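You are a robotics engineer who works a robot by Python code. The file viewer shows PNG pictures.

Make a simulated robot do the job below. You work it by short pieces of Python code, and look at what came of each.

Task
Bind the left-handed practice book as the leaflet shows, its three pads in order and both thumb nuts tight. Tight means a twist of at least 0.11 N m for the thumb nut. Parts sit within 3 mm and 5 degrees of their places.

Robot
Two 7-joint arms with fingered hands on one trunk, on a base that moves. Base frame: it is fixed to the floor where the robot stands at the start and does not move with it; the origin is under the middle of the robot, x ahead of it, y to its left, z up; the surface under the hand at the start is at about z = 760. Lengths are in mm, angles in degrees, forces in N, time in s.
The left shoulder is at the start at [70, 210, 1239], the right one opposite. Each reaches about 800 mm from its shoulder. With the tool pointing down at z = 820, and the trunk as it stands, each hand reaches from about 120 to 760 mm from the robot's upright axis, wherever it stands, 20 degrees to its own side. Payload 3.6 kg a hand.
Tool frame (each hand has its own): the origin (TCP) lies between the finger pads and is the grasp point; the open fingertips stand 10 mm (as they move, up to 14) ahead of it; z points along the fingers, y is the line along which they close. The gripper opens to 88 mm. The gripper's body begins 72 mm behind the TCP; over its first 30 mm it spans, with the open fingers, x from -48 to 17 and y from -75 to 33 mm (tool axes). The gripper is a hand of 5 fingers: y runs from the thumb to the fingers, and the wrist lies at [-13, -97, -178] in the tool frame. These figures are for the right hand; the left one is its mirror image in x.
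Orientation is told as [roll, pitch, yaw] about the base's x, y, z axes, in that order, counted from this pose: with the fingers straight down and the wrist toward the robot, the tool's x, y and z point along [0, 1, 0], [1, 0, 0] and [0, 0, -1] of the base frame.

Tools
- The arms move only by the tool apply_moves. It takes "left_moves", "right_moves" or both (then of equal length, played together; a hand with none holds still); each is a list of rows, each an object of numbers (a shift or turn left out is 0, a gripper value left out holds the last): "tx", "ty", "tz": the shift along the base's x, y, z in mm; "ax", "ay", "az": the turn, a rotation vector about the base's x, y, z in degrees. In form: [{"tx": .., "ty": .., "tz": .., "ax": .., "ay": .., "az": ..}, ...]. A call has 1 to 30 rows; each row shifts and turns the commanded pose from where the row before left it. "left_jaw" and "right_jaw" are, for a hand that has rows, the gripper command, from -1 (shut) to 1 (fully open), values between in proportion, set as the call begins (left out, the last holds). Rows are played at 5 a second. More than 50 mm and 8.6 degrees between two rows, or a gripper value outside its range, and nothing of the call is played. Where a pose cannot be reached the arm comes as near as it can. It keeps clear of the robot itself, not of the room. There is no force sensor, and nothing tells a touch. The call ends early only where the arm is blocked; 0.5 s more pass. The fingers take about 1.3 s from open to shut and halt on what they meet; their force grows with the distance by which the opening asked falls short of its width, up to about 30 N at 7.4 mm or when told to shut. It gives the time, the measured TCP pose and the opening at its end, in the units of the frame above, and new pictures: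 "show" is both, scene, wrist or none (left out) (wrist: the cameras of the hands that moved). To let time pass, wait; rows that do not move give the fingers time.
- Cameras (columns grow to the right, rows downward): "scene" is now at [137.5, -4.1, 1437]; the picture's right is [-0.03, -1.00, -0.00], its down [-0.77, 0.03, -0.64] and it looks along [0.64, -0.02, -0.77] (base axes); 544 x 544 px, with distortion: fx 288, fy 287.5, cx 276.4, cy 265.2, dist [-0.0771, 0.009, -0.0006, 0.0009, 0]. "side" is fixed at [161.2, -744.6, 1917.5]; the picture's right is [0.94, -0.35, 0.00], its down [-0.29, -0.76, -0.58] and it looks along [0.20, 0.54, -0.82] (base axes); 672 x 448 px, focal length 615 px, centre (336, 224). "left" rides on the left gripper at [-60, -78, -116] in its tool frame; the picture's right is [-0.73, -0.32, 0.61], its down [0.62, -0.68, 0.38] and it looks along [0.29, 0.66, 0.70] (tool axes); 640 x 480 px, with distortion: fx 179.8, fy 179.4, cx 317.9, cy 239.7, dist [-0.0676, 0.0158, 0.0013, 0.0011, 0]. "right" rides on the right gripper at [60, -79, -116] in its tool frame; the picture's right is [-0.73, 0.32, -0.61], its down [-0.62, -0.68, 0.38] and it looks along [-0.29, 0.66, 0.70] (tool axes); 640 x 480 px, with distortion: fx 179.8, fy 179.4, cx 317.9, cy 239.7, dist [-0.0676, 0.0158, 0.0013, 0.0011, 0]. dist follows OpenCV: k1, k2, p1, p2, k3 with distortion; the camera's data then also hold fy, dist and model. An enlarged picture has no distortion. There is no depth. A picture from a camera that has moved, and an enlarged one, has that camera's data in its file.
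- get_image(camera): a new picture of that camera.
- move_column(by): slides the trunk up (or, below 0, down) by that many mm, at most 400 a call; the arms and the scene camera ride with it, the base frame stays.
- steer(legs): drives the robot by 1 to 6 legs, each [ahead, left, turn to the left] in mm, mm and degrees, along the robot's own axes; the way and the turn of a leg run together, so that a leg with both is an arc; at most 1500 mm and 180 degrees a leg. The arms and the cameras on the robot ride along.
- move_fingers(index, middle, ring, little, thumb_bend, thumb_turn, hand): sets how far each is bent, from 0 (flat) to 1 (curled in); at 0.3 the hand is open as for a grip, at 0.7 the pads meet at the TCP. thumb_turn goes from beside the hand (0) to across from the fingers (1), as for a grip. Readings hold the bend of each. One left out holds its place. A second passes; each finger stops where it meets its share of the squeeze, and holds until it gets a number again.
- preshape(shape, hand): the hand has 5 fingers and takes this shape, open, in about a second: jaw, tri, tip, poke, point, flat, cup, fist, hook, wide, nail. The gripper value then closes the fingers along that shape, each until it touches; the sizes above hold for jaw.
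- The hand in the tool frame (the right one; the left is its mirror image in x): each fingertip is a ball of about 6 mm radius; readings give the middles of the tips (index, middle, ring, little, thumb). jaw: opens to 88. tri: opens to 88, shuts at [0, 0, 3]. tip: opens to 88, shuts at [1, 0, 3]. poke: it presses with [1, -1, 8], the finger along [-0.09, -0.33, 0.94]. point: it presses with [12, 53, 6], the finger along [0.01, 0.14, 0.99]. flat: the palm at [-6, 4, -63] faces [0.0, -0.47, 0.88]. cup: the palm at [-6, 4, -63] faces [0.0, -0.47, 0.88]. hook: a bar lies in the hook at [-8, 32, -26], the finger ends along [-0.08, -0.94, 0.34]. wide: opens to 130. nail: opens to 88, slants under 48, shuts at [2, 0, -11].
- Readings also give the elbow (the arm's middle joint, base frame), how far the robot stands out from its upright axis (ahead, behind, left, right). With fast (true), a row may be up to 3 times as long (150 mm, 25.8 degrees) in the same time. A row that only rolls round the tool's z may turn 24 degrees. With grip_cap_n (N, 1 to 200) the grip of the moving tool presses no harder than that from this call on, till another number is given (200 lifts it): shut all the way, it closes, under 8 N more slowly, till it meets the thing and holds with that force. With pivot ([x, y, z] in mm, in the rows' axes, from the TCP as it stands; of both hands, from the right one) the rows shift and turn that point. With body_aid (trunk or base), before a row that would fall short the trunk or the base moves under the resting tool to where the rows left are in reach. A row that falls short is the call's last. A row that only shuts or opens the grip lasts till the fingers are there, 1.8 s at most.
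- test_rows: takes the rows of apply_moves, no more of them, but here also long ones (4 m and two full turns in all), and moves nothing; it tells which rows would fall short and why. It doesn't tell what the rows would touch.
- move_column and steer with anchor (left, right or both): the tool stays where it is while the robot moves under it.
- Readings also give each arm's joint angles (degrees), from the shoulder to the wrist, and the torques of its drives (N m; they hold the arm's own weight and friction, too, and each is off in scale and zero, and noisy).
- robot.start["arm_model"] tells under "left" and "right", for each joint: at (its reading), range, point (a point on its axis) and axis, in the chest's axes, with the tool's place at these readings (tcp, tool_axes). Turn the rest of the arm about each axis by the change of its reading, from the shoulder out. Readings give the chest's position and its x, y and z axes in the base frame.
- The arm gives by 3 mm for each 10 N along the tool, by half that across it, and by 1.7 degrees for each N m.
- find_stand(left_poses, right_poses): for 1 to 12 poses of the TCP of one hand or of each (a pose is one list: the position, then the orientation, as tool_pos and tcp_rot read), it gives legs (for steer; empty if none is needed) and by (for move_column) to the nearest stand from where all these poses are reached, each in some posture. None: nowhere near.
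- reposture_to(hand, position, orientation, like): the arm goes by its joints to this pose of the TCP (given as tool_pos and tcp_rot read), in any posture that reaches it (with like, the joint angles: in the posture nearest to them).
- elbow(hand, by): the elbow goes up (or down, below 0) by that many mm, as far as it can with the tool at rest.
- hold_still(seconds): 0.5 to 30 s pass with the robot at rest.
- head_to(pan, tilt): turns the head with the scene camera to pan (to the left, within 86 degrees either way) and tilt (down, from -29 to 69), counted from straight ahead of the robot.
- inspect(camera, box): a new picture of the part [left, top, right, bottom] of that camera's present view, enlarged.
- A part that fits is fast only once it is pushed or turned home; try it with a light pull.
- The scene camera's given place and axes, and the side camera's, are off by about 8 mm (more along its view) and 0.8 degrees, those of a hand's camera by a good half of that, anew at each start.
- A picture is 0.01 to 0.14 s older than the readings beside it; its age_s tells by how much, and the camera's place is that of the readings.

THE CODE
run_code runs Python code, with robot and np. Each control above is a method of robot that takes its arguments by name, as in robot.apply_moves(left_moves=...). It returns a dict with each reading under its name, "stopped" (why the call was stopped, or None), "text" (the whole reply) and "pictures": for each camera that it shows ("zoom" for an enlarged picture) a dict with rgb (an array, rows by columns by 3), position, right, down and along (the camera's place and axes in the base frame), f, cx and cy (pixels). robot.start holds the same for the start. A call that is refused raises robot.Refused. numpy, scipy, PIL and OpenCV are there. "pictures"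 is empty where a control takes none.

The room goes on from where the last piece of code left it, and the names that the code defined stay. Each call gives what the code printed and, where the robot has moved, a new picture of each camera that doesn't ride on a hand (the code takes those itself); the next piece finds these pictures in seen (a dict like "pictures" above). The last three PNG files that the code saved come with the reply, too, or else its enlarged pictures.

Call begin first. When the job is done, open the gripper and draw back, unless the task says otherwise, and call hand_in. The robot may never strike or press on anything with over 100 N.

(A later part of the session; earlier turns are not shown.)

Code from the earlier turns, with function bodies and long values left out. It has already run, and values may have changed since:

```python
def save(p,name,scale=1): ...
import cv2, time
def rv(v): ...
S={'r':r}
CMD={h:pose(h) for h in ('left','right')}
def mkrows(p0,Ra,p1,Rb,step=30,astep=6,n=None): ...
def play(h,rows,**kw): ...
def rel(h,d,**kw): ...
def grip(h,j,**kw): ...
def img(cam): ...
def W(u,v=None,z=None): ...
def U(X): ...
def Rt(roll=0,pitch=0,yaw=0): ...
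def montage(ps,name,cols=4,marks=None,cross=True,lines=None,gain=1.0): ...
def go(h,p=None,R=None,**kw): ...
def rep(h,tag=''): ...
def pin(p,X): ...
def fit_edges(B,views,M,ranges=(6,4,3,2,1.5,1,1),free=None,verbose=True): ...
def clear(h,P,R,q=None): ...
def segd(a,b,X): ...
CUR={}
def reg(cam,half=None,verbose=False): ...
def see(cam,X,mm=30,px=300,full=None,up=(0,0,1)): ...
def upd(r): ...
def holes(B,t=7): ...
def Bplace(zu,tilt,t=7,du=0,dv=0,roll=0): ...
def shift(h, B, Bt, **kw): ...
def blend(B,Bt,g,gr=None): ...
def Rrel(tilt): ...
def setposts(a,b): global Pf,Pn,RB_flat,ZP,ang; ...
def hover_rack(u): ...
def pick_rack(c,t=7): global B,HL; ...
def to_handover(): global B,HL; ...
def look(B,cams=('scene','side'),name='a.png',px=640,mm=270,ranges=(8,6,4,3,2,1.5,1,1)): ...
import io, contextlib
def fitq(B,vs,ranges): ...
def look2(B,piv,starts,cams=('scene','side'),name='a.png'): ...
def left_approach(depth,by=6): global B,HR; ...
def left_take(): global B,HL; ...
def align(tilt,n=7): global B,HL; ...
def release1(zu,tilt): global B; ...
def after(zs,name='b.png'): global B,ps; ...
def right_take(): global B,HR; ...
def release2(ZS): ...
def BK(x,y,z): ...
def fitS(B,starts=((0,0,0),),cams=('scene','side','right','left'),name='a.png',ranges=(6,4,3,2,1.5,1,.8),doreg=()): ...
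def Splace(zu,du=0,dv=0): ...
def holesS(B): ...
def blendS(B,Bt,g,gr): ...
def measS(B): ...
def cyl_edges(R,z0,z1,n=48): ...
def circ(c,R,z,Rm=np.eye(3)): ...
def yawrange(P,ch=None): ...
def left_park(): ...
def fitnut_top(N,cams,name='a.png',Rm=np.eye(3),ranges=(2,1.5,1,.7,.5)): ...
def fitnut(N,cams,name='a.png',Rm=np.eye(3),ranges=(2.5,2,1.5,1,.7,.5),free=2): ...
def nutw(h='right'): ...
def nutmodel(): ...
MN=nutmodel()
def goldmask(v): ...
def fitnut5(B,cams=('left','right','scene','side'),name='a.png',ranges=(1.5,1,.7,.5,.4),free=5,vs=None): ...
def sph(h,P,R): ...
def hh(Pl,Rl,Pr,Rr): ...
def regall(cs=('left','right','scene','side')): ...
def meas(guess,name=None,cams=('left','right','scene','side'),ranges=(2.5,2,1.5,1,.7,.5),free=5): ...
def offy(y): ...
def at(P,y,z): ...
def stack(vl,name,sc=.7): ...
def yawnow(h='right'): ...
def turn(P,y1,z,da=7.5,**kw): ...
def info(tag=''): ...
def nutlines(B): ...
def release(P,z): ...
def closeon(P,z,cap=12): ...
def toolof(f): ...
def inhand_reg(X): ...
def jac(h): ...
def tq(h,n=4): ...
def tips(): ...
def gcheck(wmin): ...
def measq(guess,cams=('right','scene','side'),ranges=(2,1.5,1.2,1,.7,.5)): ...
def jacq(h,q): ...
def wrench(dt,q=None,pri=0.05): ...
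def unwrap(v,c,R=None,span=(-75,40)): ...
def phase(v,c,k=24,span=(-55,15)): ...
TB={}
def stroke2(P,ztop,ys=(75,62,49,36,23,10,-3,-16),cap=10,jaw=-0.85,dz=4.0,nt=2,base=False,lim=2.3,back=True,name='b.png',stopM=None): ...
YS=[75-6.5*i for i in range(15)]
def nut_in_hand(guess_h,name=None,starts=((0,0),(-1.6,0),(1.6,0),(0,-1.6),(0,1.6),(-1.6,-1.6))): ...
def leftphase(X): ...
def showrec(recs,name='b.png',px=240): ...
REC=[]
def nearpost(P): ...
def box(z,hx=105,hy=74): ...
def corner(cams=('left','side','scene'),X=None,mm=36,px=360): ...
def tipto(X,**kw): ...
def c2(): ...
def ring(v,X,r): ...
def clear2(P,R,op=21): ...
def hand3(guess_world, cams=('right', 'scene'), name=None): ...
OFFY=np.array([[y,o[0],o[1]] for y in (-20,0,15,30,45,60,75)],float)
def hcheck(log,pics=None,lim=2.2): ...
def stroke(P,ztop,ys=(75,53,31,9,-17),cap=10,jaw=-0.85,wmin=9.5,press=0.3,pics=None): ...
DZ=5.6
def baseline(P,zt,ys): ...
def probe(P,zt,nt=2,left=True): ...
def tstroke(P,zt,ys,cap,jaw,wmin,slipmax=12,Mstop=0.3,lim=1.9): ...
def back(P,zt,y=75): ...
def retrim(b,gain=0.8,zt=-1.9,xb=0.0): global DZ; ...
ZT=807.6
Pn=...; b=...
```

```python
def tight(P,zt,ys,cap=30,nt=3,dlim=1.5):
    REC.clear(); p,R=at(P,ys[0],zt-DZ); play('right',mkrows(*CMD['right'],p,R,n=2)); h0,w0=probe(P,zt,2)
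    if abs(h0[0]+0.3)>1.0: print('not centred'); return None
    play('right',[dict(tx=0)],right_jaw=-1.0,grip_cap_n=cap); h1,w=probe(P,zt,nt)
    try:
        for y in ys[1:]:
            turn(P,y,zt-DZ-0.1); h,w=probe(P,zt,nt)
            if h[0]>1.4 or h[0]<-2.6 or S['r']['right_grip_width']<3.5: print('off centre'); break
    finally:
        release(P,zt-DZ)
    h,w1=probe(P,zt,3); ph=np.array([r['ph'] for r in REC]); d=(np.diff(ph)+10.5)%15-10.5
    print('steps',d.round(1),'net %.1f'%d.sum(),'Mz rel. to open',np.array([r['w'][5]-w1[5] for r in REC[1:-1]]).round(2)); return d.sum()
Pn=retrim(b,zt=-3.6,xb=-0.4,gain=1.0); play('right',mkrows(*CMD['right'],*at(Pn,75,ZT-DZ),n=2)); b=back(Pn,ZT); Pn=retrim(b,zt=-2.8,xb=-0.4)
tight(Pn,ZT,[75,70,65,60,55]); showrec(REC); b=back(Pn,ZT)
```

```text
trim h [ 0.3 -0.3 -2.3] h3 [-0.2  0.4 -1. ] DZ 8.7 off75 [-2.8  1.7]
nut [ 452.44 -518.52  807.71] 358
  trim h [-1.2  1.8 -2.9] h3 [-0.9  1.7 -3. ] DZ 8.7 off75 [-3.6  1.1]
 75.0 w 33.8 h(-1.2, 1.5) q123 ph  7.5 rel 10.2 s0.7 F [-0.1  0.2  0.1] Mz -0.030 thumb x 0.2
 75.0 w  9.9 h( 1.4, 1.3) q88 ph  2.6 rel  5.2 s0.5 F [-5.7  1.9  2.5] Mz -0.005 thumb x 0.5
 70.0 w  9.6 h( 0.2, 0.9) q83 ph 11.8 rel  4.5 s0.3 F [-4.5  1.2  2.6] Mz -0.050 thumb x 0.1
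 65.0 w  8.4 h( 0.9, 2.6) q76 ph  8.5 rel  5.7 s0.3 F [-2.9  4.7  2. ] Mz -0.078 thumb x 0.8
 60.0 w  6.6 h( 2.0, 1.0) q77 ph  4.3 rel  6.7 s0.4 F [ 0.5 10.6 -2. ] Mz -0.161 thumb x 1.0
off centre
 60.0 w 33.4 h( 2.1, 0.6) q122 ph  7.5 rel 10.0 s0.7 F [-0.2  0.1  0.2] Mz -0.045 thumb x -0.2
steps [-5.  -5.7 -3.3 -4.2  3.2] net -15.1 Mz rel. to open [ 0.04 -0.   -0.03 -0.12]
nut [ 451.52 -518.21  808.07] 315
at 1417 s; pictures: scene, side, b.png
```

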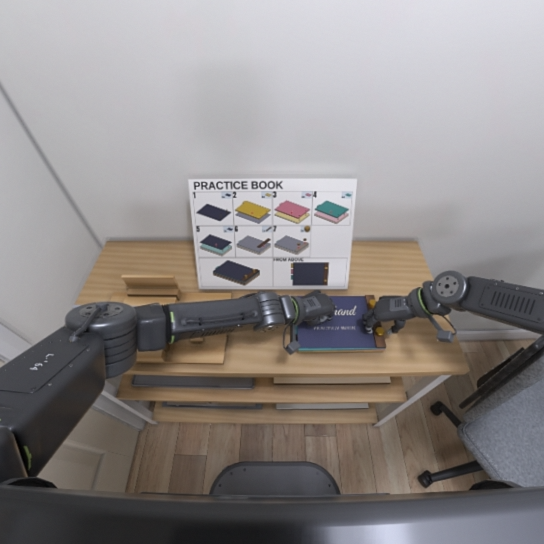

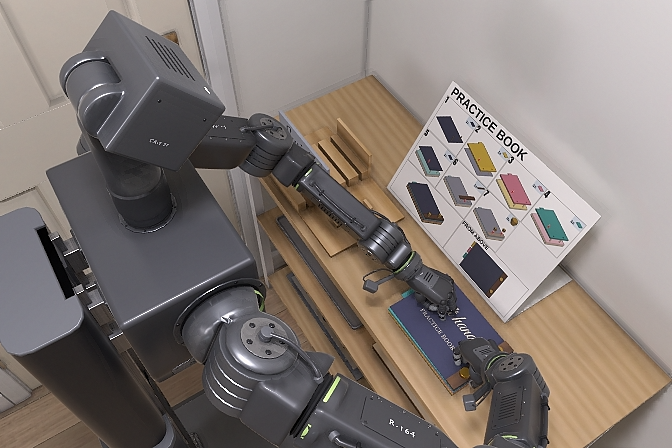

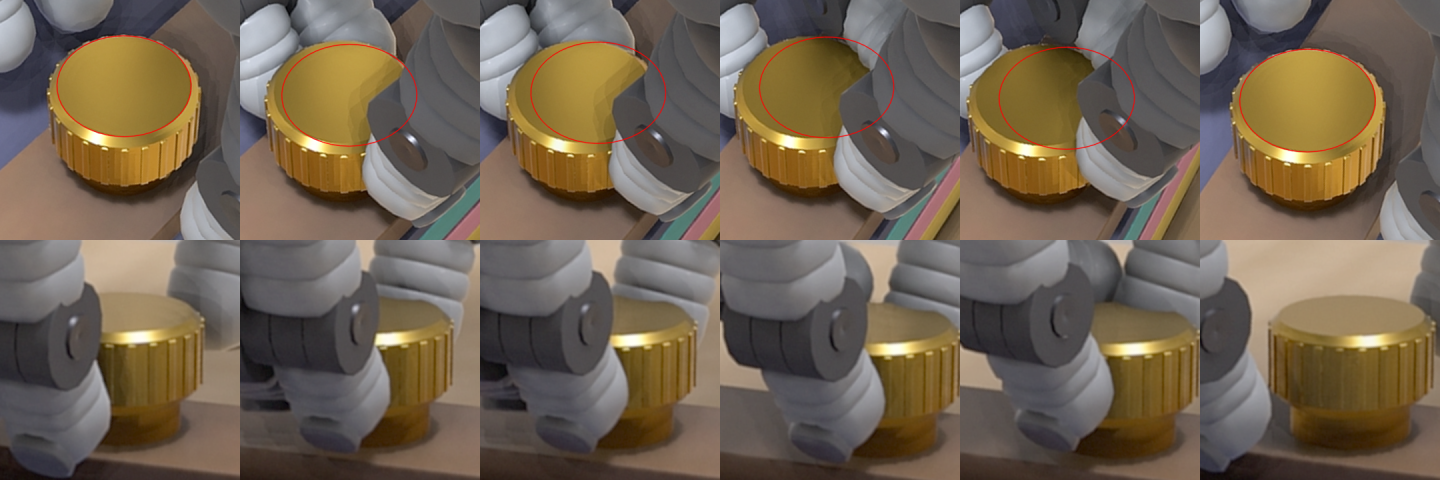

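```python
def sil(v,c):
    pts=np.vstack([circ(c,9,0),circ(c,10.4,-1.2),circ(c,10.4,-9),circ(c,7.4,-15)]); uv=pin(v,pts).astype('f4'); return cv2.convexHull(uv)[:,0]
def fit1(v,X,a,bb_,rng=5):
    g=goldmask(v).astype('u1'); g=cv2.morphologyEx(g,cv2.MORPH_OPEN,np.ones((3,3),'u1')); n,lab,stt,_=cv2.connectedComponentsWithStats(g); keep=[i for i in range(1,n) if stt[i,4]>1500]; g=np.isin(lab,keep)
    ys,xs=np.where(g[::3,::3]); pts=np.c_[xs,ys]*3.; Hs=sil(v,X); m=np.zeros(g.shape,'u1'); pad=120
    M=np.zeros((g.shape[0]+2*pad,g.shape[1]+2*pad),'u1'); cv2.fillConvexPoly(M,np.round(Hs+pad).astype('i4'),1); D=cv2.distanceTransform(1-M,cv2.DIST_L2,3)
    u0=pin(v,X[None])[0]; ua=pin(v,(X+a)[None])[0]-u0; ub=pin(v,(X+bb_)[None])[0]-u0; best=[]
    for i in np.arange(-rng,rng+.1,.25):
        for j in np.arange(-rng,rng+.1,.25):
            p=np.clip(np.round(pts-ua*i-ub*j+pad).astype(int),0,M.shape[0]-1); best.append((np.minimum(D[p[:,1],p[:,0]],15).sum()+.3*(i*i+j*j),i,j))
    _,i,j=min(best); X1=X+a*i+bb_*j; out=[]
    for s0 in [(0,0),(.5,0),(-.5,0),(0,.5),(0,-.5)]:
        s=io.StringIO()
        with contextlib.redirect_stdout(s): r=fit_edges((X1+a*s0[0]+bb_*s0[1],np.eye(3)),[v],MN,ranges=(.5,.4,.3),free=[np.r_[a,0,0,0],np.r_[bb_,0,0,0]])
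        x=s.getvalue().split(); out.append((int(x[2])*float(x[4])*(1-float(x[6])),r))
    return max(out,key=lambda o:o[0])
old=[dict(r) for r in REC]
for r in old:
    q,bb=fit1(r['v'],r['bb'][0],np.array([1.,0,0]),np.array([0,1.,0])); r['bb']=bb; print(r['y'],round(q),np.round(phase(r['v'],bb[0]),1),end=' | left ')
    v=r['vl']; q,bl=fit1(v,np.r_[Pn[:2],ZT],v['right'],v['down']); r['bl']=bl; print(round(q),np.round(phase(v,bl[0],span=(5,60)),1))
def showrec(recs,name='b.png',px=240):
    top=[];bot=[]
    for r in recs:
        montage([r['v']],'t.png',lines=nutlines(r['bb'])[:1],gain=1.3); top.append(cv2.resize(cv2.imread('t.png')[50:430,50:430,::-1],(px,px),interpolation=cv2.INTER_AREA))
        montage([r['vl']],'t.png',gain=1.5,lines=nutlines(r['bl'])[:1] if 'bl' in r else None); bot.append(cv2.resize(cv2.imread('t.png')[50:430,50:430,::-1],(px,px),interpolation=cv2.INTER_AREA))
    import os; os.remove('t.png'); n=min(8,len(recs)); z=np.zeros((px,px,3),'u1'); rows=[]
    for i in range(0,len(recs),n): rows+=[np.hstack((top[i:i+n]+[z]*n)[:n]),np.hstack((bot[i:i+n]+[z]*n)[:n])]
    save(np.vstack(rows),name)
showrec(old,px=300)
```

```text
75.0 125 [7.5 0.7] | left 101 [8.9 0.7]
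75.0 104 [9.1 0.7] | left 99 [9.9 0.7]
70.0 103 [8.9 0.7] | left 96 [15.   0.6]
65.0 101 [8.1 0.7] | left 93 [8.4 0.7]
60.0 113 [7.2 0.7] | left 93 [8.2 0.6]
60.0 122 [7.4 0.7] | left 114 [9.5 0.6]
at 1417 s; pictures: b.png
```

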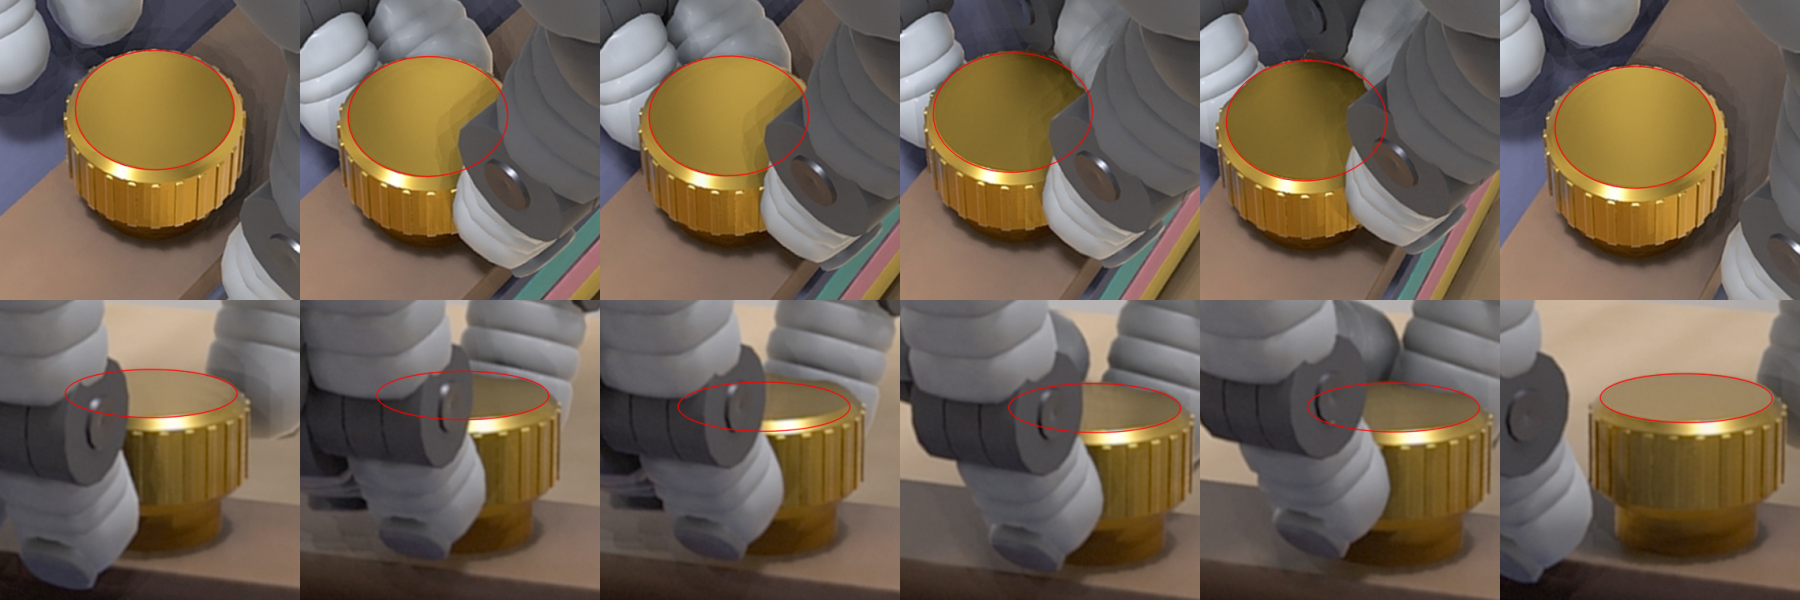

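```python
def nut_in_hand(guess_h,name=None):
    CUR.pop('right',None); f=img('right'); ptool,Rtool=toolof(f)
    X=ptool+Rtool@guess_h; v=see('right',X-[0,0,6],44,480,full=f)
    q,bb=fit1(v,X,np.array([1.,0,0]),np.array([0,1.,0]))
    if name: montage([v],name,lines=nutlines(bb),gain=1.3)
    return Rtool.T@(bb[0]-ptool),q,v,bb
ZH=[-2.0]
def probe(P,zt,nt=2):
    y=round(yawnow(),1); t=tq('right',nt); h,q,v,bb=nut_in_hand(np.array([0,0.7,ZH[0]])); ph,s=phase(v,bb[0]); R=toolof(img('right'))[1]; yw=np.degrees(np.arctan2(R[1,1],R[0,1]))
    ks=sorted(TB); base=np.array([np.interp(y,ks,[TB[k][j] for k in ks]) for j in range(7)]); w=wrench(t-base)
    i,m,th=tips()
    print('%5.1f w %4.1f h(%4.1f,%4.1f) q%d ph %4.1f s%.1f'%(y,S['r']['right_grip_width'],h[0],h[1],q,ph,s),'F %s Mz %.3f'%(w[:3].round(1),w[5]),'tips',i.round(0),m.round(0),th.round(0))
    REC.append(dict(y=y,v=v,bb=bb,vl=see('left',np.r_[P[:2],zt-6],40,480),w=w,h=h,ph=ph,rel=(ph-yw)%15,s=s,t=t)); return h,w
def tight(P,zt,ys,cap=24,jaw=-0.92,nt=3,xlim=1.8):
    REC.clear(); p,R=at(P,ys[0],zt-DZ); play('right',mkrows(*CMD['right'],p,R,n=2)); h0,w0=probe(P,zt,2)
    if abs(h0[0]+0.3)>1.0: print('not centred'); return None
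    play('right',[dict(tx=0)],right_jaw=jaw,grip_cap_n=cap); h,w=probe(P,zt,nt)
    try:
        for y in ys[1:]:
            if h[0]>xlim or h[0]<-2.6 or S['r']['right_grip_width']<3.5: print('off centre'); break
            turn(P,y,zt-DZ-0.1); h,w=probe(P,zt,nt)
    finally:
        release(P,zt-DZ)
    h,w1=probe(P,zt,3); ph=np.array([r['ph'] for r in REC]); d=(np.diff(ph)+10.5)%15-10.5
    print('steps',d.round(1),'net %.1f'%d.sum(),'Mz rel. to open',np.array([r['w'][5]-w1[5] for r in REC[1:-1]]).round(2)); return d.sum()
def centre(P,zt,y,zh=-2.0,xb=-0.3,n=2):
    for k in range(n):
        if abs(yawnow()-y)>.5: turn(P,y,zt-DZ,da=8)
        else: play('right',mkrows(*CMD['right'],*at(P,y,zt-DZ),n=2))
        upd(robot.hold_still(seconds=0.5)); b,q,vs=measq(np.r_[P[:2],zt],cams=('right','scene'),ranges=(3,2,1.5,1.2,1,.7,.5)); assert q>200,q
        b=(np.r_[b[0][:2],zt],b[1]) if abs(b[0][2]-zt)>1 else b
        P=retrim(b,zt=zh,xb=xb,gain=0.9 if k==0 else 0.6)
    return P
Pn=centre(np.r_[b[0][:2],802.3],ZT,42)
tight(Pn,ZT,[42,37,32,27,22,17]); showrec(REC)
```

```text
trim h [ 1.7  0.2 -2.2] h3 [ 2.  -0.  -2.4] DZ 8.2 off75 [-3.9  1.1]
  trim h [-1.   0.6 -2.2] h3 [-0.7  0.4 -2.3] DZ 7.6 off75 [-3.9  1.5]
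 42.0 w 33.4 h( 0.1, 0.6) q127 ph  7.8 s0.7 F [-0.6 -0.3  0.7] Mz -0.035 tips [ 8. 22.  4.] [-7. 23.  3.] [ -0. -23.   2.]
 42.0 w 10.2 h( 0.0, 1.0) q110 ph  7.7 s0.7 F [-0.5  0.4  0.8] Mz -0.039 tips [ 8. 11.  4.] [-8. 10.  2.] [ -1. -14.   2.]
 37.0 w  8.5 h( 2.6, 1.3) q109 ph 11.0 s0.6 F [-0.9  1.5  1.8] Mz -0.028 tips [11. 10.  4.] [-8.  8.  2.] [ -2. -13.   2.]
off centre
 37.0 w 33.2 h( 0.7, 0.5) q122 ph  7.9 s0.7 F [-1.  -0.4  1.3] Mz -0.002 tips [ 8. 23.  3.] [-8. 23.  4.] [  0. -23.   2.]
steps [-0.1  3.2 -3.1] net 0.0 Mz rel. to open [-0.04 -0.03]
at 1431 s; pictures: scene, side, b.png
```

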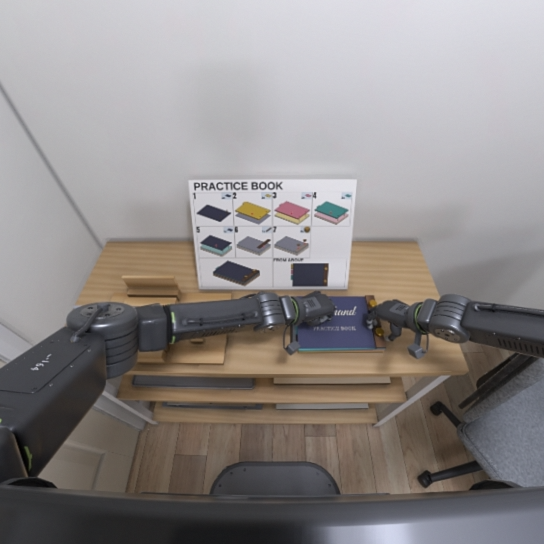

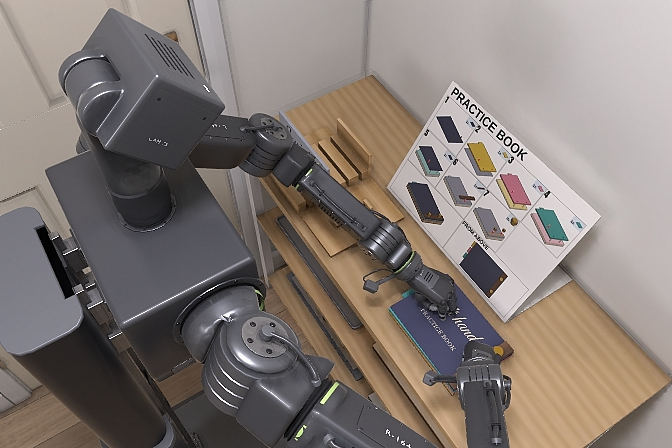

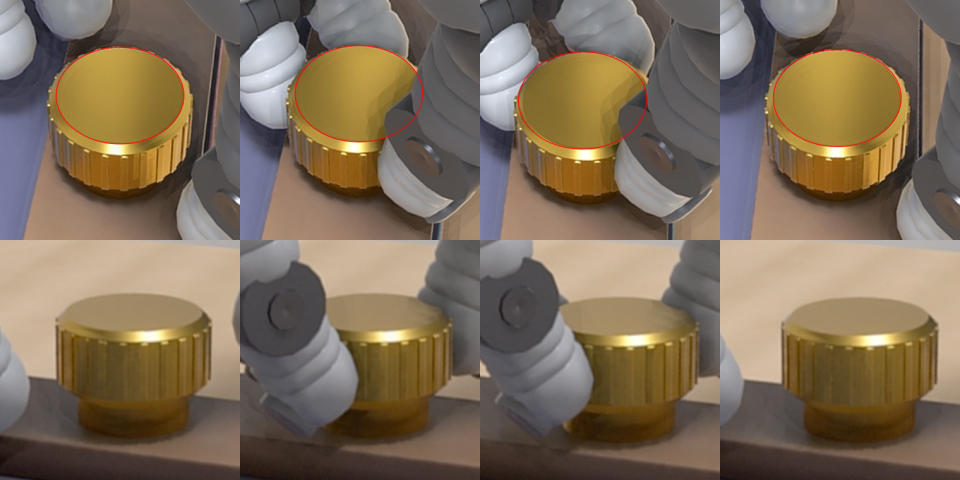

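```python
def tight(P,zt,ys,cap=24,jaw=-0.92,nt=3,xb=-2.2,xlim=(-4.8,1.2)):
    REC.clear(); p,R=at(P,ys[0],zt-DZ); play('right',mkrows(*CMD['right'],p,R,n=2)); h0,w0=probe(P,zt,2)
    if abs(h0[0]-xb)>1.0: print('not centred'); return None
    play('right',[dict(tx=0)],right_jaw=jaw,grip_cap_n=cap); h,w=probe(P,zt,nt)
    try:
        for y in ys[1:]:
            if h[0]>xlim[1] or h[0]<xlim[0] or S['r']['right_grip_width']<3.5: print('off centre'); break
            turn(P,y,zt-DZ-0.1); h,w=probe(P,zt,nt)
    finally:
        release(P,zt-DZ)
    h,w1=probe(P,zt,3); ph=np.array([r['ph'] for r in REC]); d=(np.diff(ph)+10.5)%15-10.5
    print('steps',d.round(1),'net %.1f'%d.sum(),'Mz rel. to open',np.array([r['w'][5]-w1[5] for r in REC[1:-1]]).round(2)); return d.sum()
Pn=centre(Pn,ZT,42,xb=0.0)
XB=[0.0]
def at(P,y,z):
    R=Rt(0,0,y); return np.r_[P[:2],z]-offy(y)-R[:,0]*XB[0],R
XB[0]=-2.2
tight(Pn,ZT,[42,37,32,27,22,17]); showrec(REC)
```

```text
trim h [ 0.1  0.5 -2.3] h3 [ 0.5  0.2 -2.7] DZ 7.2 off75 [-3.9  1.4]
  trim h [ 0.1  0.4 -2.4] h3 [ 0.6  0.2 -2.8] DZ 6.9 off75 [-3.7  1.5]
 42.0 w 33.2 h(-1.4,-0.5) q122 ph  8.4 s0.6 F [-0.7 -0.5  1.1] Mz -0.024 tips [ 8. 23.  3.] [-8. 23.  4.] [  0. -23.   2.]
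 42.0 w  1.7 h(-7.0,-1.0) q94 ph  0.8 s0.1 F [-0.6 -7.3  0.8] Mz -0.017 tips [9. 2. 3.] [-6.  6.  3.] [ 0.  2. -3.]
off centre
 42.0 w 32.5 h(-6.3, 0.1) q99 ph  0.1 s0.1 F [-0.5 -0.1  0.6] Mz -0.020 tips [ 7. 23.  4.] [-8. 22.  3.] [  0. -24.   3.]
steps [-7.6 -0.8] net -8.3 Mz rel. to open [0.]
at 1442 s; pictures: scene, side, b.png
```

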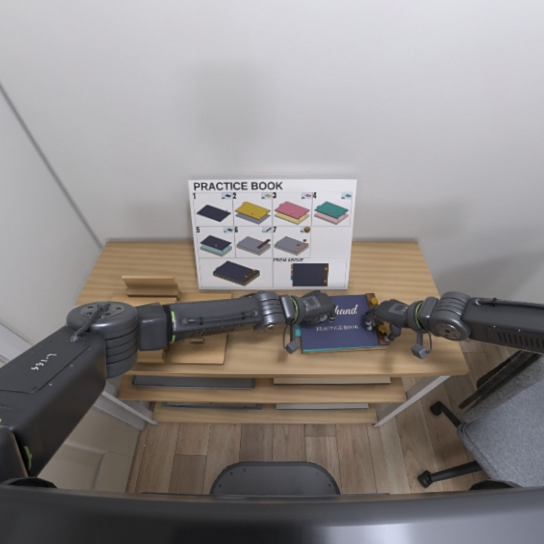

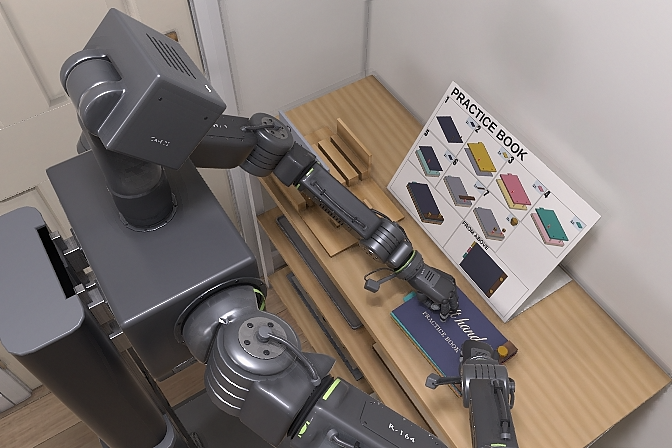

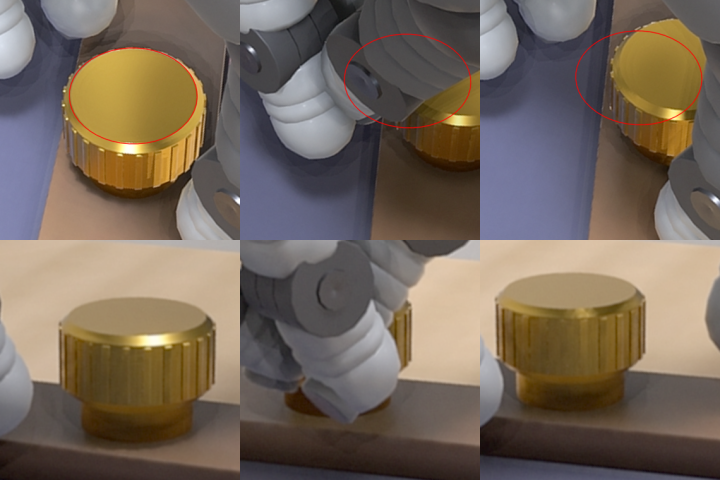

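```python
XB[0]=0.0
rel('right',[0,0,18],step=6,quiet=True); upd(robot.hold_still(seconds=0.5)); regall(('right','scene'))
vs=[see(c,np.r_[Pn[:2],ZT],60,480) for c in ['left','right','scene']]
def find(P,z=807.6):
    regall(('right','scene')); X=np.r_[P[:2],z]; out=[]
    for c in ('scene','right'):
        for it in range(2):
            v=see(c,X-[0,0,6],50,500); q,bb=fit1(v,X,np.array([1.,0,0]),np.array([0,1.,0]),rng=9 if it==0 else 3); X=bb[0]
        out.append((round(q),U(X)))
    b,q,vs=measq(X,cams=('right','scene'),ranges=(1,.7,.5)); print(out,U(b[0]),round(q)); return b,vs
b,vs=find(Pn); Pn=np.r_[b[0][:2],802.3]
montage(vs,'a.png',lines=nutlines(b),gain=1.3)
reg('scene'); montage([see('scene',BK(0,0,787),300,800),see('side',BK(0,0,787),300,800)],'b.png')
```

```text
[(123, array([ 456.83, -525.54,  807.6 ])), (101, array([ 457.35, -525.96,  807.6 ]))] [ 457.31 -525.69  807.39] 242
at 1444 s; pictures: scene, side, a.png, b.png
```

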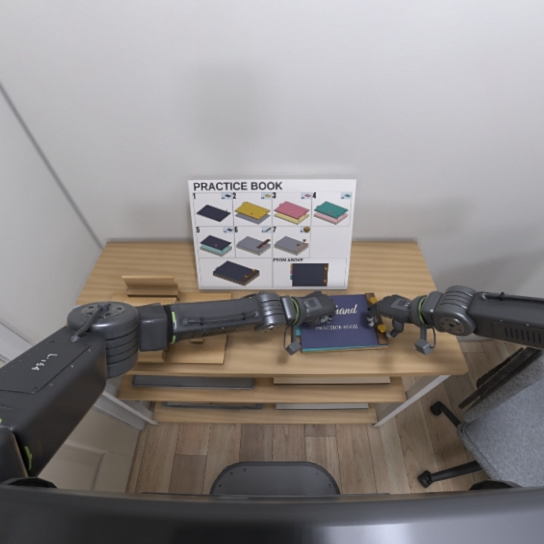

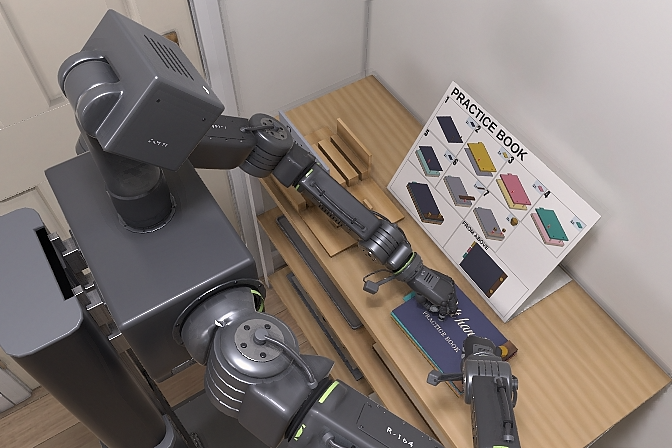

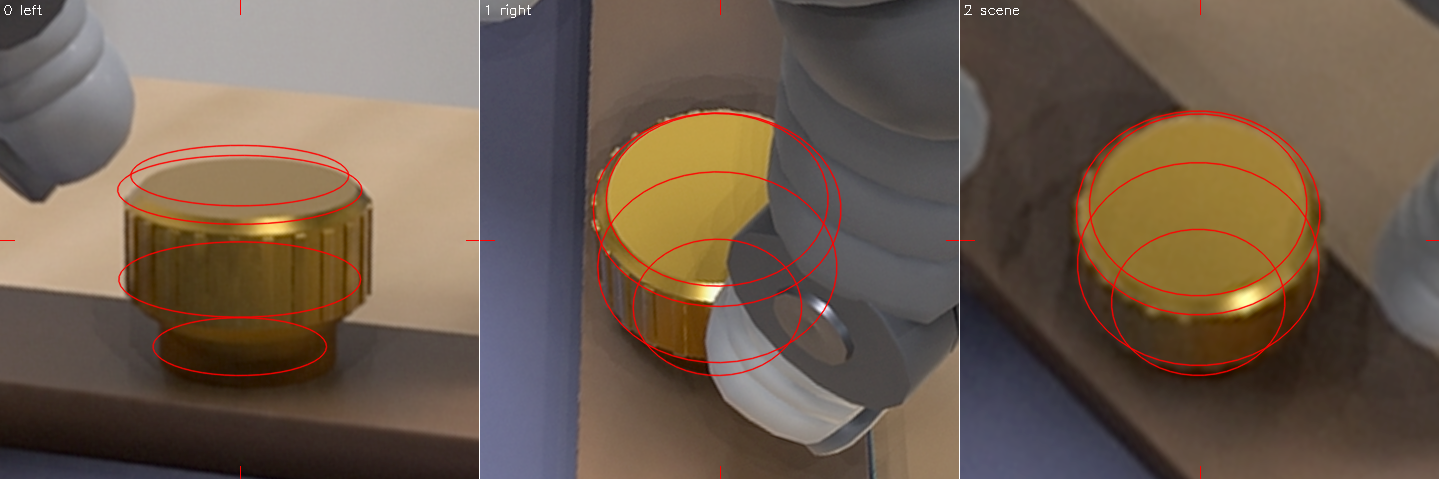

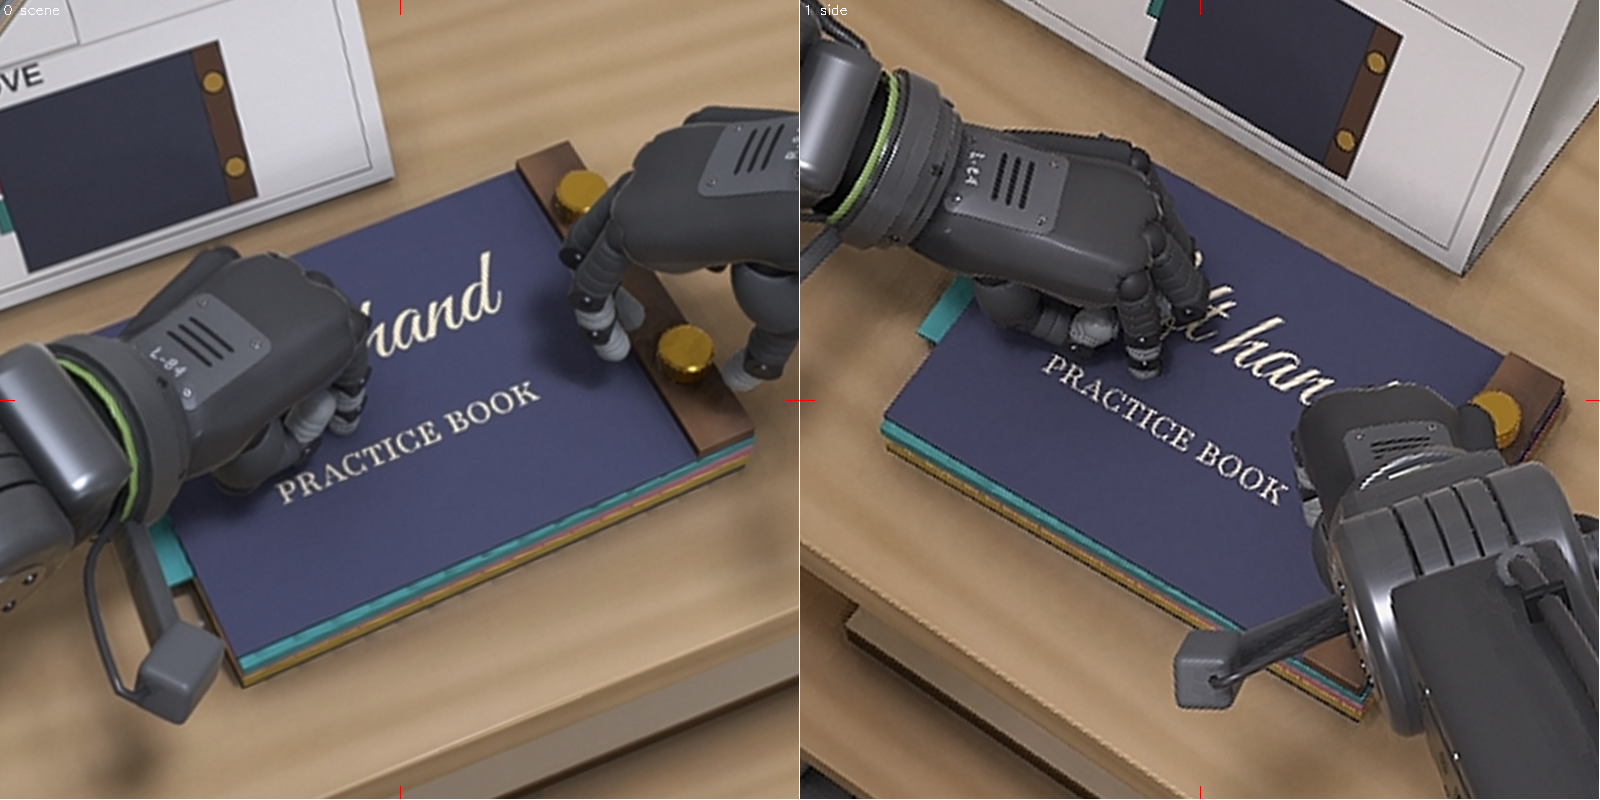

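```python
def tight(P,zt,ys,caps=(7,14,21),jaw=-0.9,nt=3,xb=-0.3,xlim=(-3.2,2.2)):
    REC.clear(); p,R=at(P,ys[0],zt-DZ); play('right',mkrows(*CMD['right'],p,R,n=2)); h0,w0=probe(P,zt,2)
    if abs(h0[0]-xb)>0.8 or abs(h0[1]-0.8)>1.0: print('not centred'); return None
    bad=lambda h: h[0]>xlim[1] or h[0]<xlim[0] or S['r']['right_grip_width']<4.5
    try:
        for c in caps:
            play('right',[dict(tx=0)],right_jaw=jaw,grip_cap_n=c); h,w=probe(P,zt,1)
            if bad(h): break
        for y in ys[1:]:
            if bad(h): print('off centre'); break
            turn(P,y,zt-DZ-0.1); h,w=probe(P,zt,nt)
    finally:
        release(P,zt-DZ)
    h,w1=probe(P,zt,3); ph=np.array([r['ph'] for r in REC]); d=(np.diff(ph)+10.5)%15-10.5
    print('steps',d.round(1),'net %.1f'%d.sum(),'Mz rel. to open',np.array([r['w'][5]-w1[5] for r in REC[1:-1]]).round(2)); return d.sum()
ZT=807.5
go('right',*at(Pn,42,ZT-DZ+15),step=4,quiet=True); go('right',*at(Pn,42,ZT-DZ),step=4,quiet=True)
Pn=centre(Pn,ZT,42,xb=-0.2,zh=-1.8,n=3)
tight(Pn,ZT,[42,38,34,30,26,22,18,14]); showrec(REC)
```

```text
trim h [ 0.8  1.5 -1.6] h3 [ 0.9  1.6 -1.4] DZ 6.9 off75 [-3.2  0.9]
  trim h [-0.8  0.5 -1.7] h3 [-0.7  0.5 -1.7] DZ 7.0 off75 [-3.1  1.2]
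  trim h [-1.   0.7 -1.6] h3 [-0.9  0.7 -1.5] DZ 7.0 off75 [-3.1  1.5]
 42.0 w 32.5 h(-0.2,-0.1) q126 ph 10.8 s0.7 F [-0.3 -0.1  0.8] Mz -0.016 tips [ 7. 23.  4.] [-8. 22.  3.] [  0. -24.   3.]
 42.0 w 14.8 h(-0.1, 0.9) q109 ph 10.9 s0.7 F [0.2 0.8 1.8] Mz 0.023 tips [ 7. 11.  3.] [-7. 12.  3.] [ -1. -13.   2.]
 42.0 w 14.8 h( 0.1, 1.0) q109 ph 12.2 s0.7 F [1.2 1.1 1.4] Mz -0.064 tips [ 7. 11.  3.] [-9. 11.  2.] [ -1. -13.   2.]
 42.0 w 12.3 h( 0.3, 0.9) q106 ph 10.0 s0.7 F [ 0.7  3.4 -0.3] Mz -0.053 tips [ 6. 12.  3.] [-7. 11.  3.] [ -0. -13.   2.]
 38.0 w 10.8 h( 0.6, 1.6) q107 ph 10.9 s0.7 F [-0.2  2.6  3.4] Mz -0.026 tips [ 7. 12.  3.] [-8. 11.  2.] [ -0. -13.   2.]
 34.0 w 10.4 h(-0.2, 1.2) q93 ph 10.6 s0.6 F [0.1 0.9 0.3] Mz -0.086 tips [ 8. 12.  3.] [-8. 10.  3.] [  2. -12.   2.]
 30.0 w 11.9 h(-0.9, 1.2) q98 ph  9.9 s0.6 F [ 1.6 -1.2 -0.1] Mz -0.018 tips [ 7. 11.  2.] [-8. 11.  3.] [  0. -13.   2.]
 26.0 w 11.0 h(-0.9, 1.5) q99 ph 11.3 s0.6 F [ 3.5 -1.6  0.2] Mz -0.021 tips [ 8. 10.  2.] [-7. 11.  3.] [ -0. -13.   2.]
 22.0 w 11.1 h(-1.1, 1.5) q100 ph  9.9 s0.6 F [ 1.4 -1.7  1. ] Mz -0.047 tips [ 8. 10.  2.] [-7. 11.  3.] [ -1. -13.   2.]
 18.0 w 10.7 h(-0.6, 1.8) q103 ph 11.0 s0.7 F [ 2.6 -0.8  0.4] Mz -0.119 tips [ 8. 10.  2.] [-8. 11.  2.] [ -1. -13.   2.]
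 14.0 w 10.1 h(-0.6, 1.8) q105 ph  8.4 s0.7 F [ 0.5 -0.4  0.5] Mz -0.105 tips [ 7. 11.  4.] [-8. 11.  2.] [ -1. -13.   2.]
 14.0 w 33.1 h(-0.8, 1.5) q122 ph  7.8 s0.6 F [-0.4 -0.2  1. ] Mz -0.000 tips [ 9. 22.  3.] [-8. 23.  4.] [  0. -24.   1.]
steps [ 0.1  1.3 -2.1  0.9 -0.3 -0.7  1.4 -1.4  1.1 -2.6 -0.6] net -3.0 Mz rel. to open [ 0.02 -0.06 -0.05 -0.03 -0.09 -0.02 -0.02 -0.05 -0.12 -0.1 ]
at 1477 s; pictures: scene, side, b.png
```

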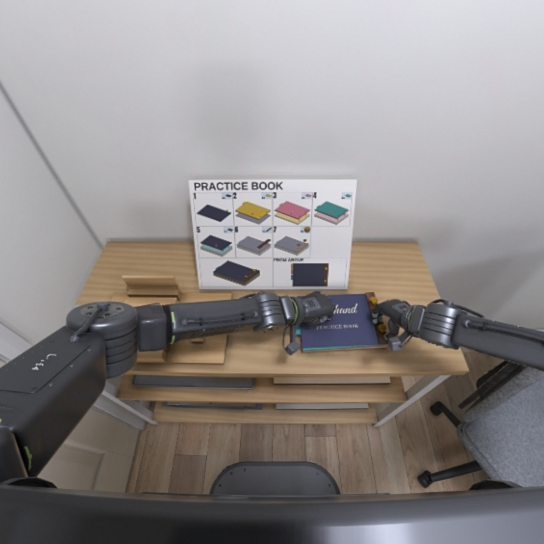

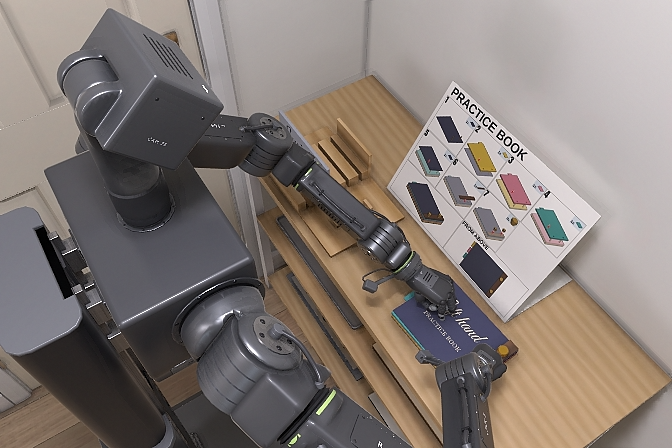

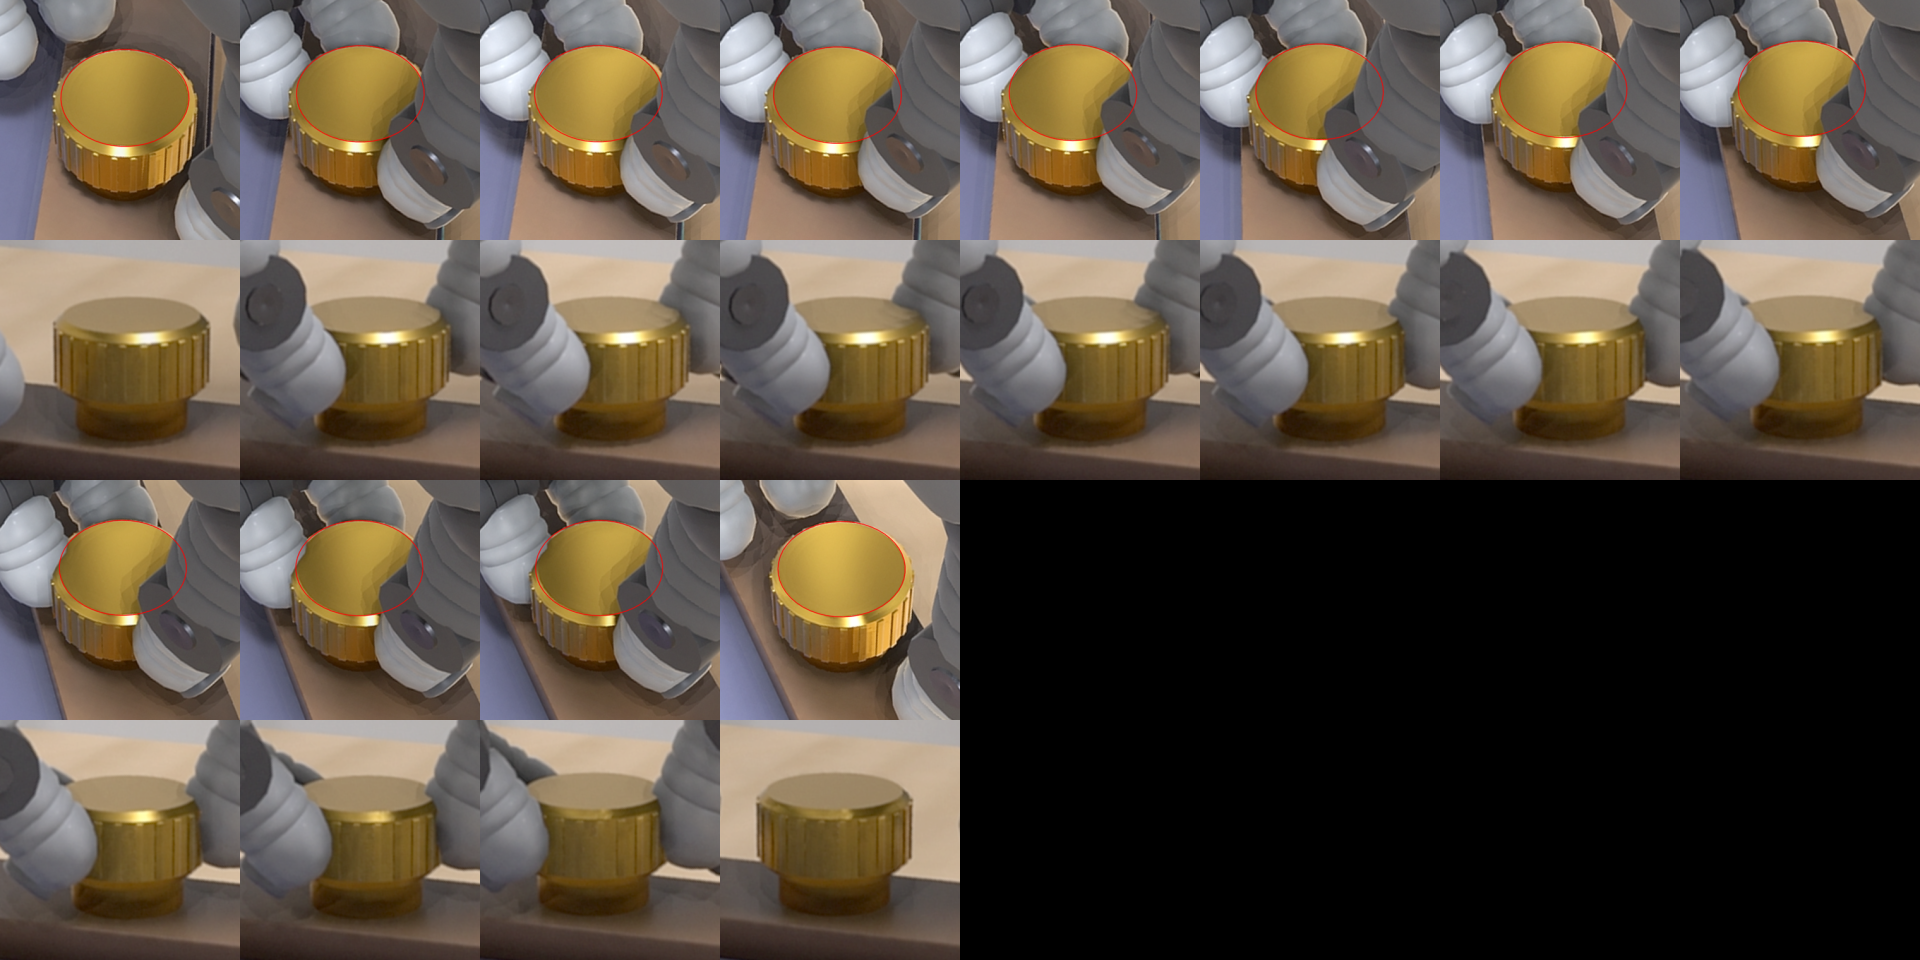

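```python
rel('right',[0,0,35],step=8,quiet=True)
r=upd(robot.preshape(shape='poke',hand='right')); r=grip('right',-1,grip_cap_n=200)
tipR=np.array(S['r']['right_fingertips'][0]); print(tipR)
def Rpk(y,tilt=-15): R=Rt(0,0,y); return rv(R[:,0]*tilt)@R
PK=[np.zeros(3)]
def pk(P,y,z): R=Rpk(y); return np.r_[P[:2],z]+PK[0]-R@tipR,R
PK[0]=np.r_[-offy(40)[:2],-DZ+1.8]
go('right',*pk(Pn,45,ZT+20),step=8,quiet=True); go('right',*pk(Pn,45,ZT+9),step=4,quiet=True); upd(robot.hold_still(seconds=0.5))
regall(('right','scene','side')); ps=[see(c,np.r_[Pn[:2],ZT+6],40,480) for c in ['left','right','scene','side']]
montage(ps,'a.png',gain=1.3,marks=[np.r_[Pn[:2],ZT+9],np.r_[Pn[:2],ZT]]); rep('right')
```

```text
right width 0.1 bend [0.71, 0.93, 0.95, 0.96, 1.0, 1.0] tips [[1.7, 0.3, 2.3], [-7.0, -2.4, -38.4], [-20.4, -5.4, -46.0], [-31.5, -7.5, -51.6], [5.2, -2.1, -34.2]]
[1.7 0.3 2.3]
 meas [ 460.5  -528.18  819.8 ] cmd [ 462.45 -528.92  813.43] d [-1.95  0.74  6.37] rot [-0.  -0.   0.9] q [71.8, 67.4, -121.3, 98.1, 43.1, 8.5, 24.9] 1484.2
at 1484 s; pictures: scene, side, a.png
```

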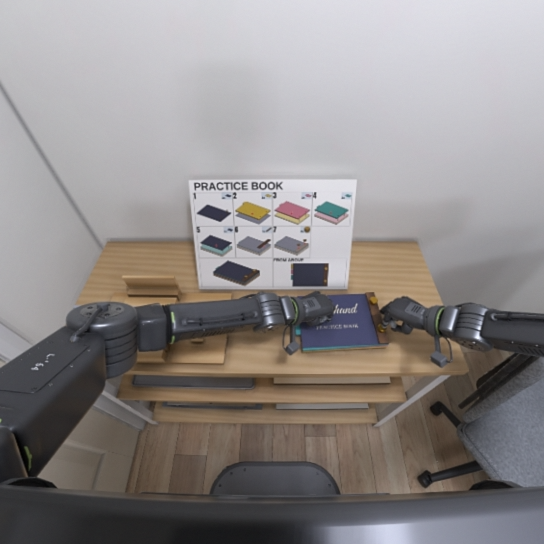

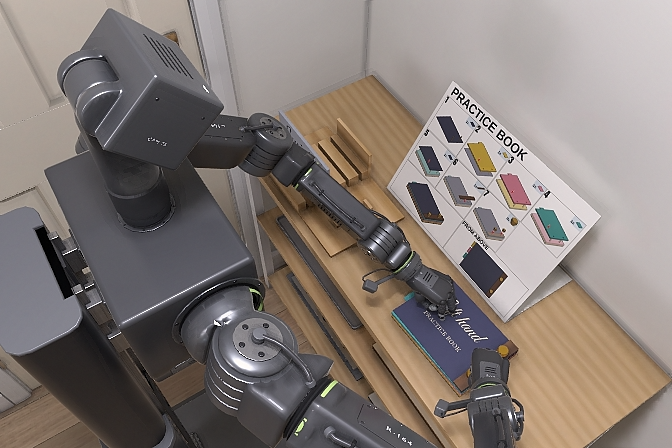

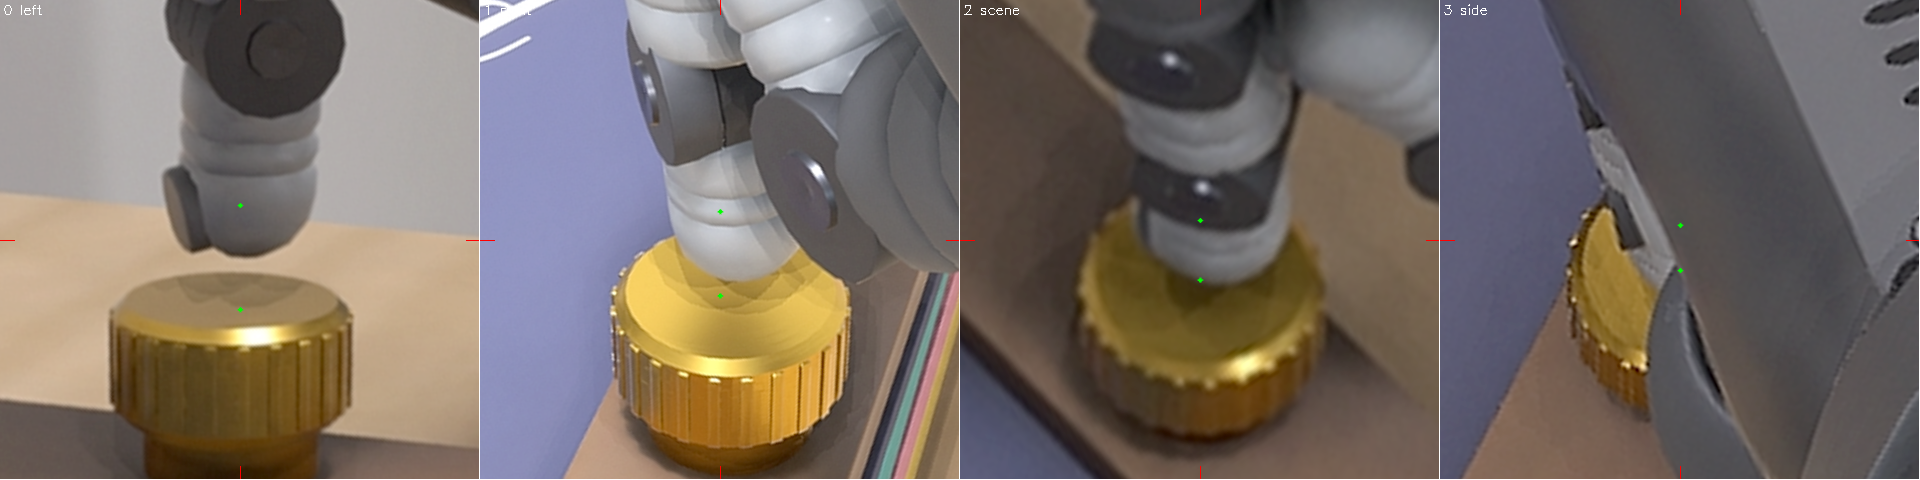

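```python
TILT=[-28]
def Rpk(y): R=Rt(0,0,y); return rv(R[:,0]*TILT[0])@R
PK[0]=PK[0]+W(1.2,0.7,0)
go('right',*pk(Pn,30,ZT+12),step=4,quiet=True); go('right',*pk(Pn,30,ZT+9),step=4,quiet=True); upd(robot.hold_still(seconds=0.5)); rep('right')
print(clear('right',*CMD['right'],np.array(S['r']['right_joint angles'])))
regall(('right','scene')); ps=[see(c,np.r_[Pn[:2],ZT+6],40,480) for c in ['left','right','scene']]
YP=[30,26,22,18,14,10]; TP={}
for y in YP: go('right',*pk(Pn,y,ZT+9),quiet=True); TP[y]=tq('right',3)
regall(('right','scene')); ps+=[see(c,np.r_[Pn[:2],ZT+6],40,480) for c in ['left','right','scene']]
go('right',*pk(Pn,34,ZT+9),quiet=True); go('right',*pk(Pn,30,ZT+9),quiet=True)
montage(ps,'a.png',cols=3,gain=1.3,marks=[np.r_[Pn[:2],ZT+9],np.r_[Pn[:2],ZT]]); rep('right')
```

```text
meas [ 459.3  -528.55  818.9 ] cmd [ 462.76 -528.54  813.18] d [-3.46 -0.01  5.72] rot [-0.2  -0.35  0.81] q [-0.5, 62.6, -39.0, 101.6, 67.6, 2.7, -17.1] 1486.6
{'table': (77, 6), 'rack': (469, 8), 'tray': (370, 8), 'leaf': (145, 7), 'wall': (334, 9), 'chair': (111, 'fa0.8')}
 meas [ 458.91 -527.96  819.4 ] cmd [ 462.76 -528.54  813.18] d [-3.85  0.58  6.22] rot [-0.43 -0.14  0.77] q [2.3, 64.3, -43.1, 101.7, 78.8, 4.3, -26.7] 1505.0
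at 1505 s; pictures: scene, side, a.png
```

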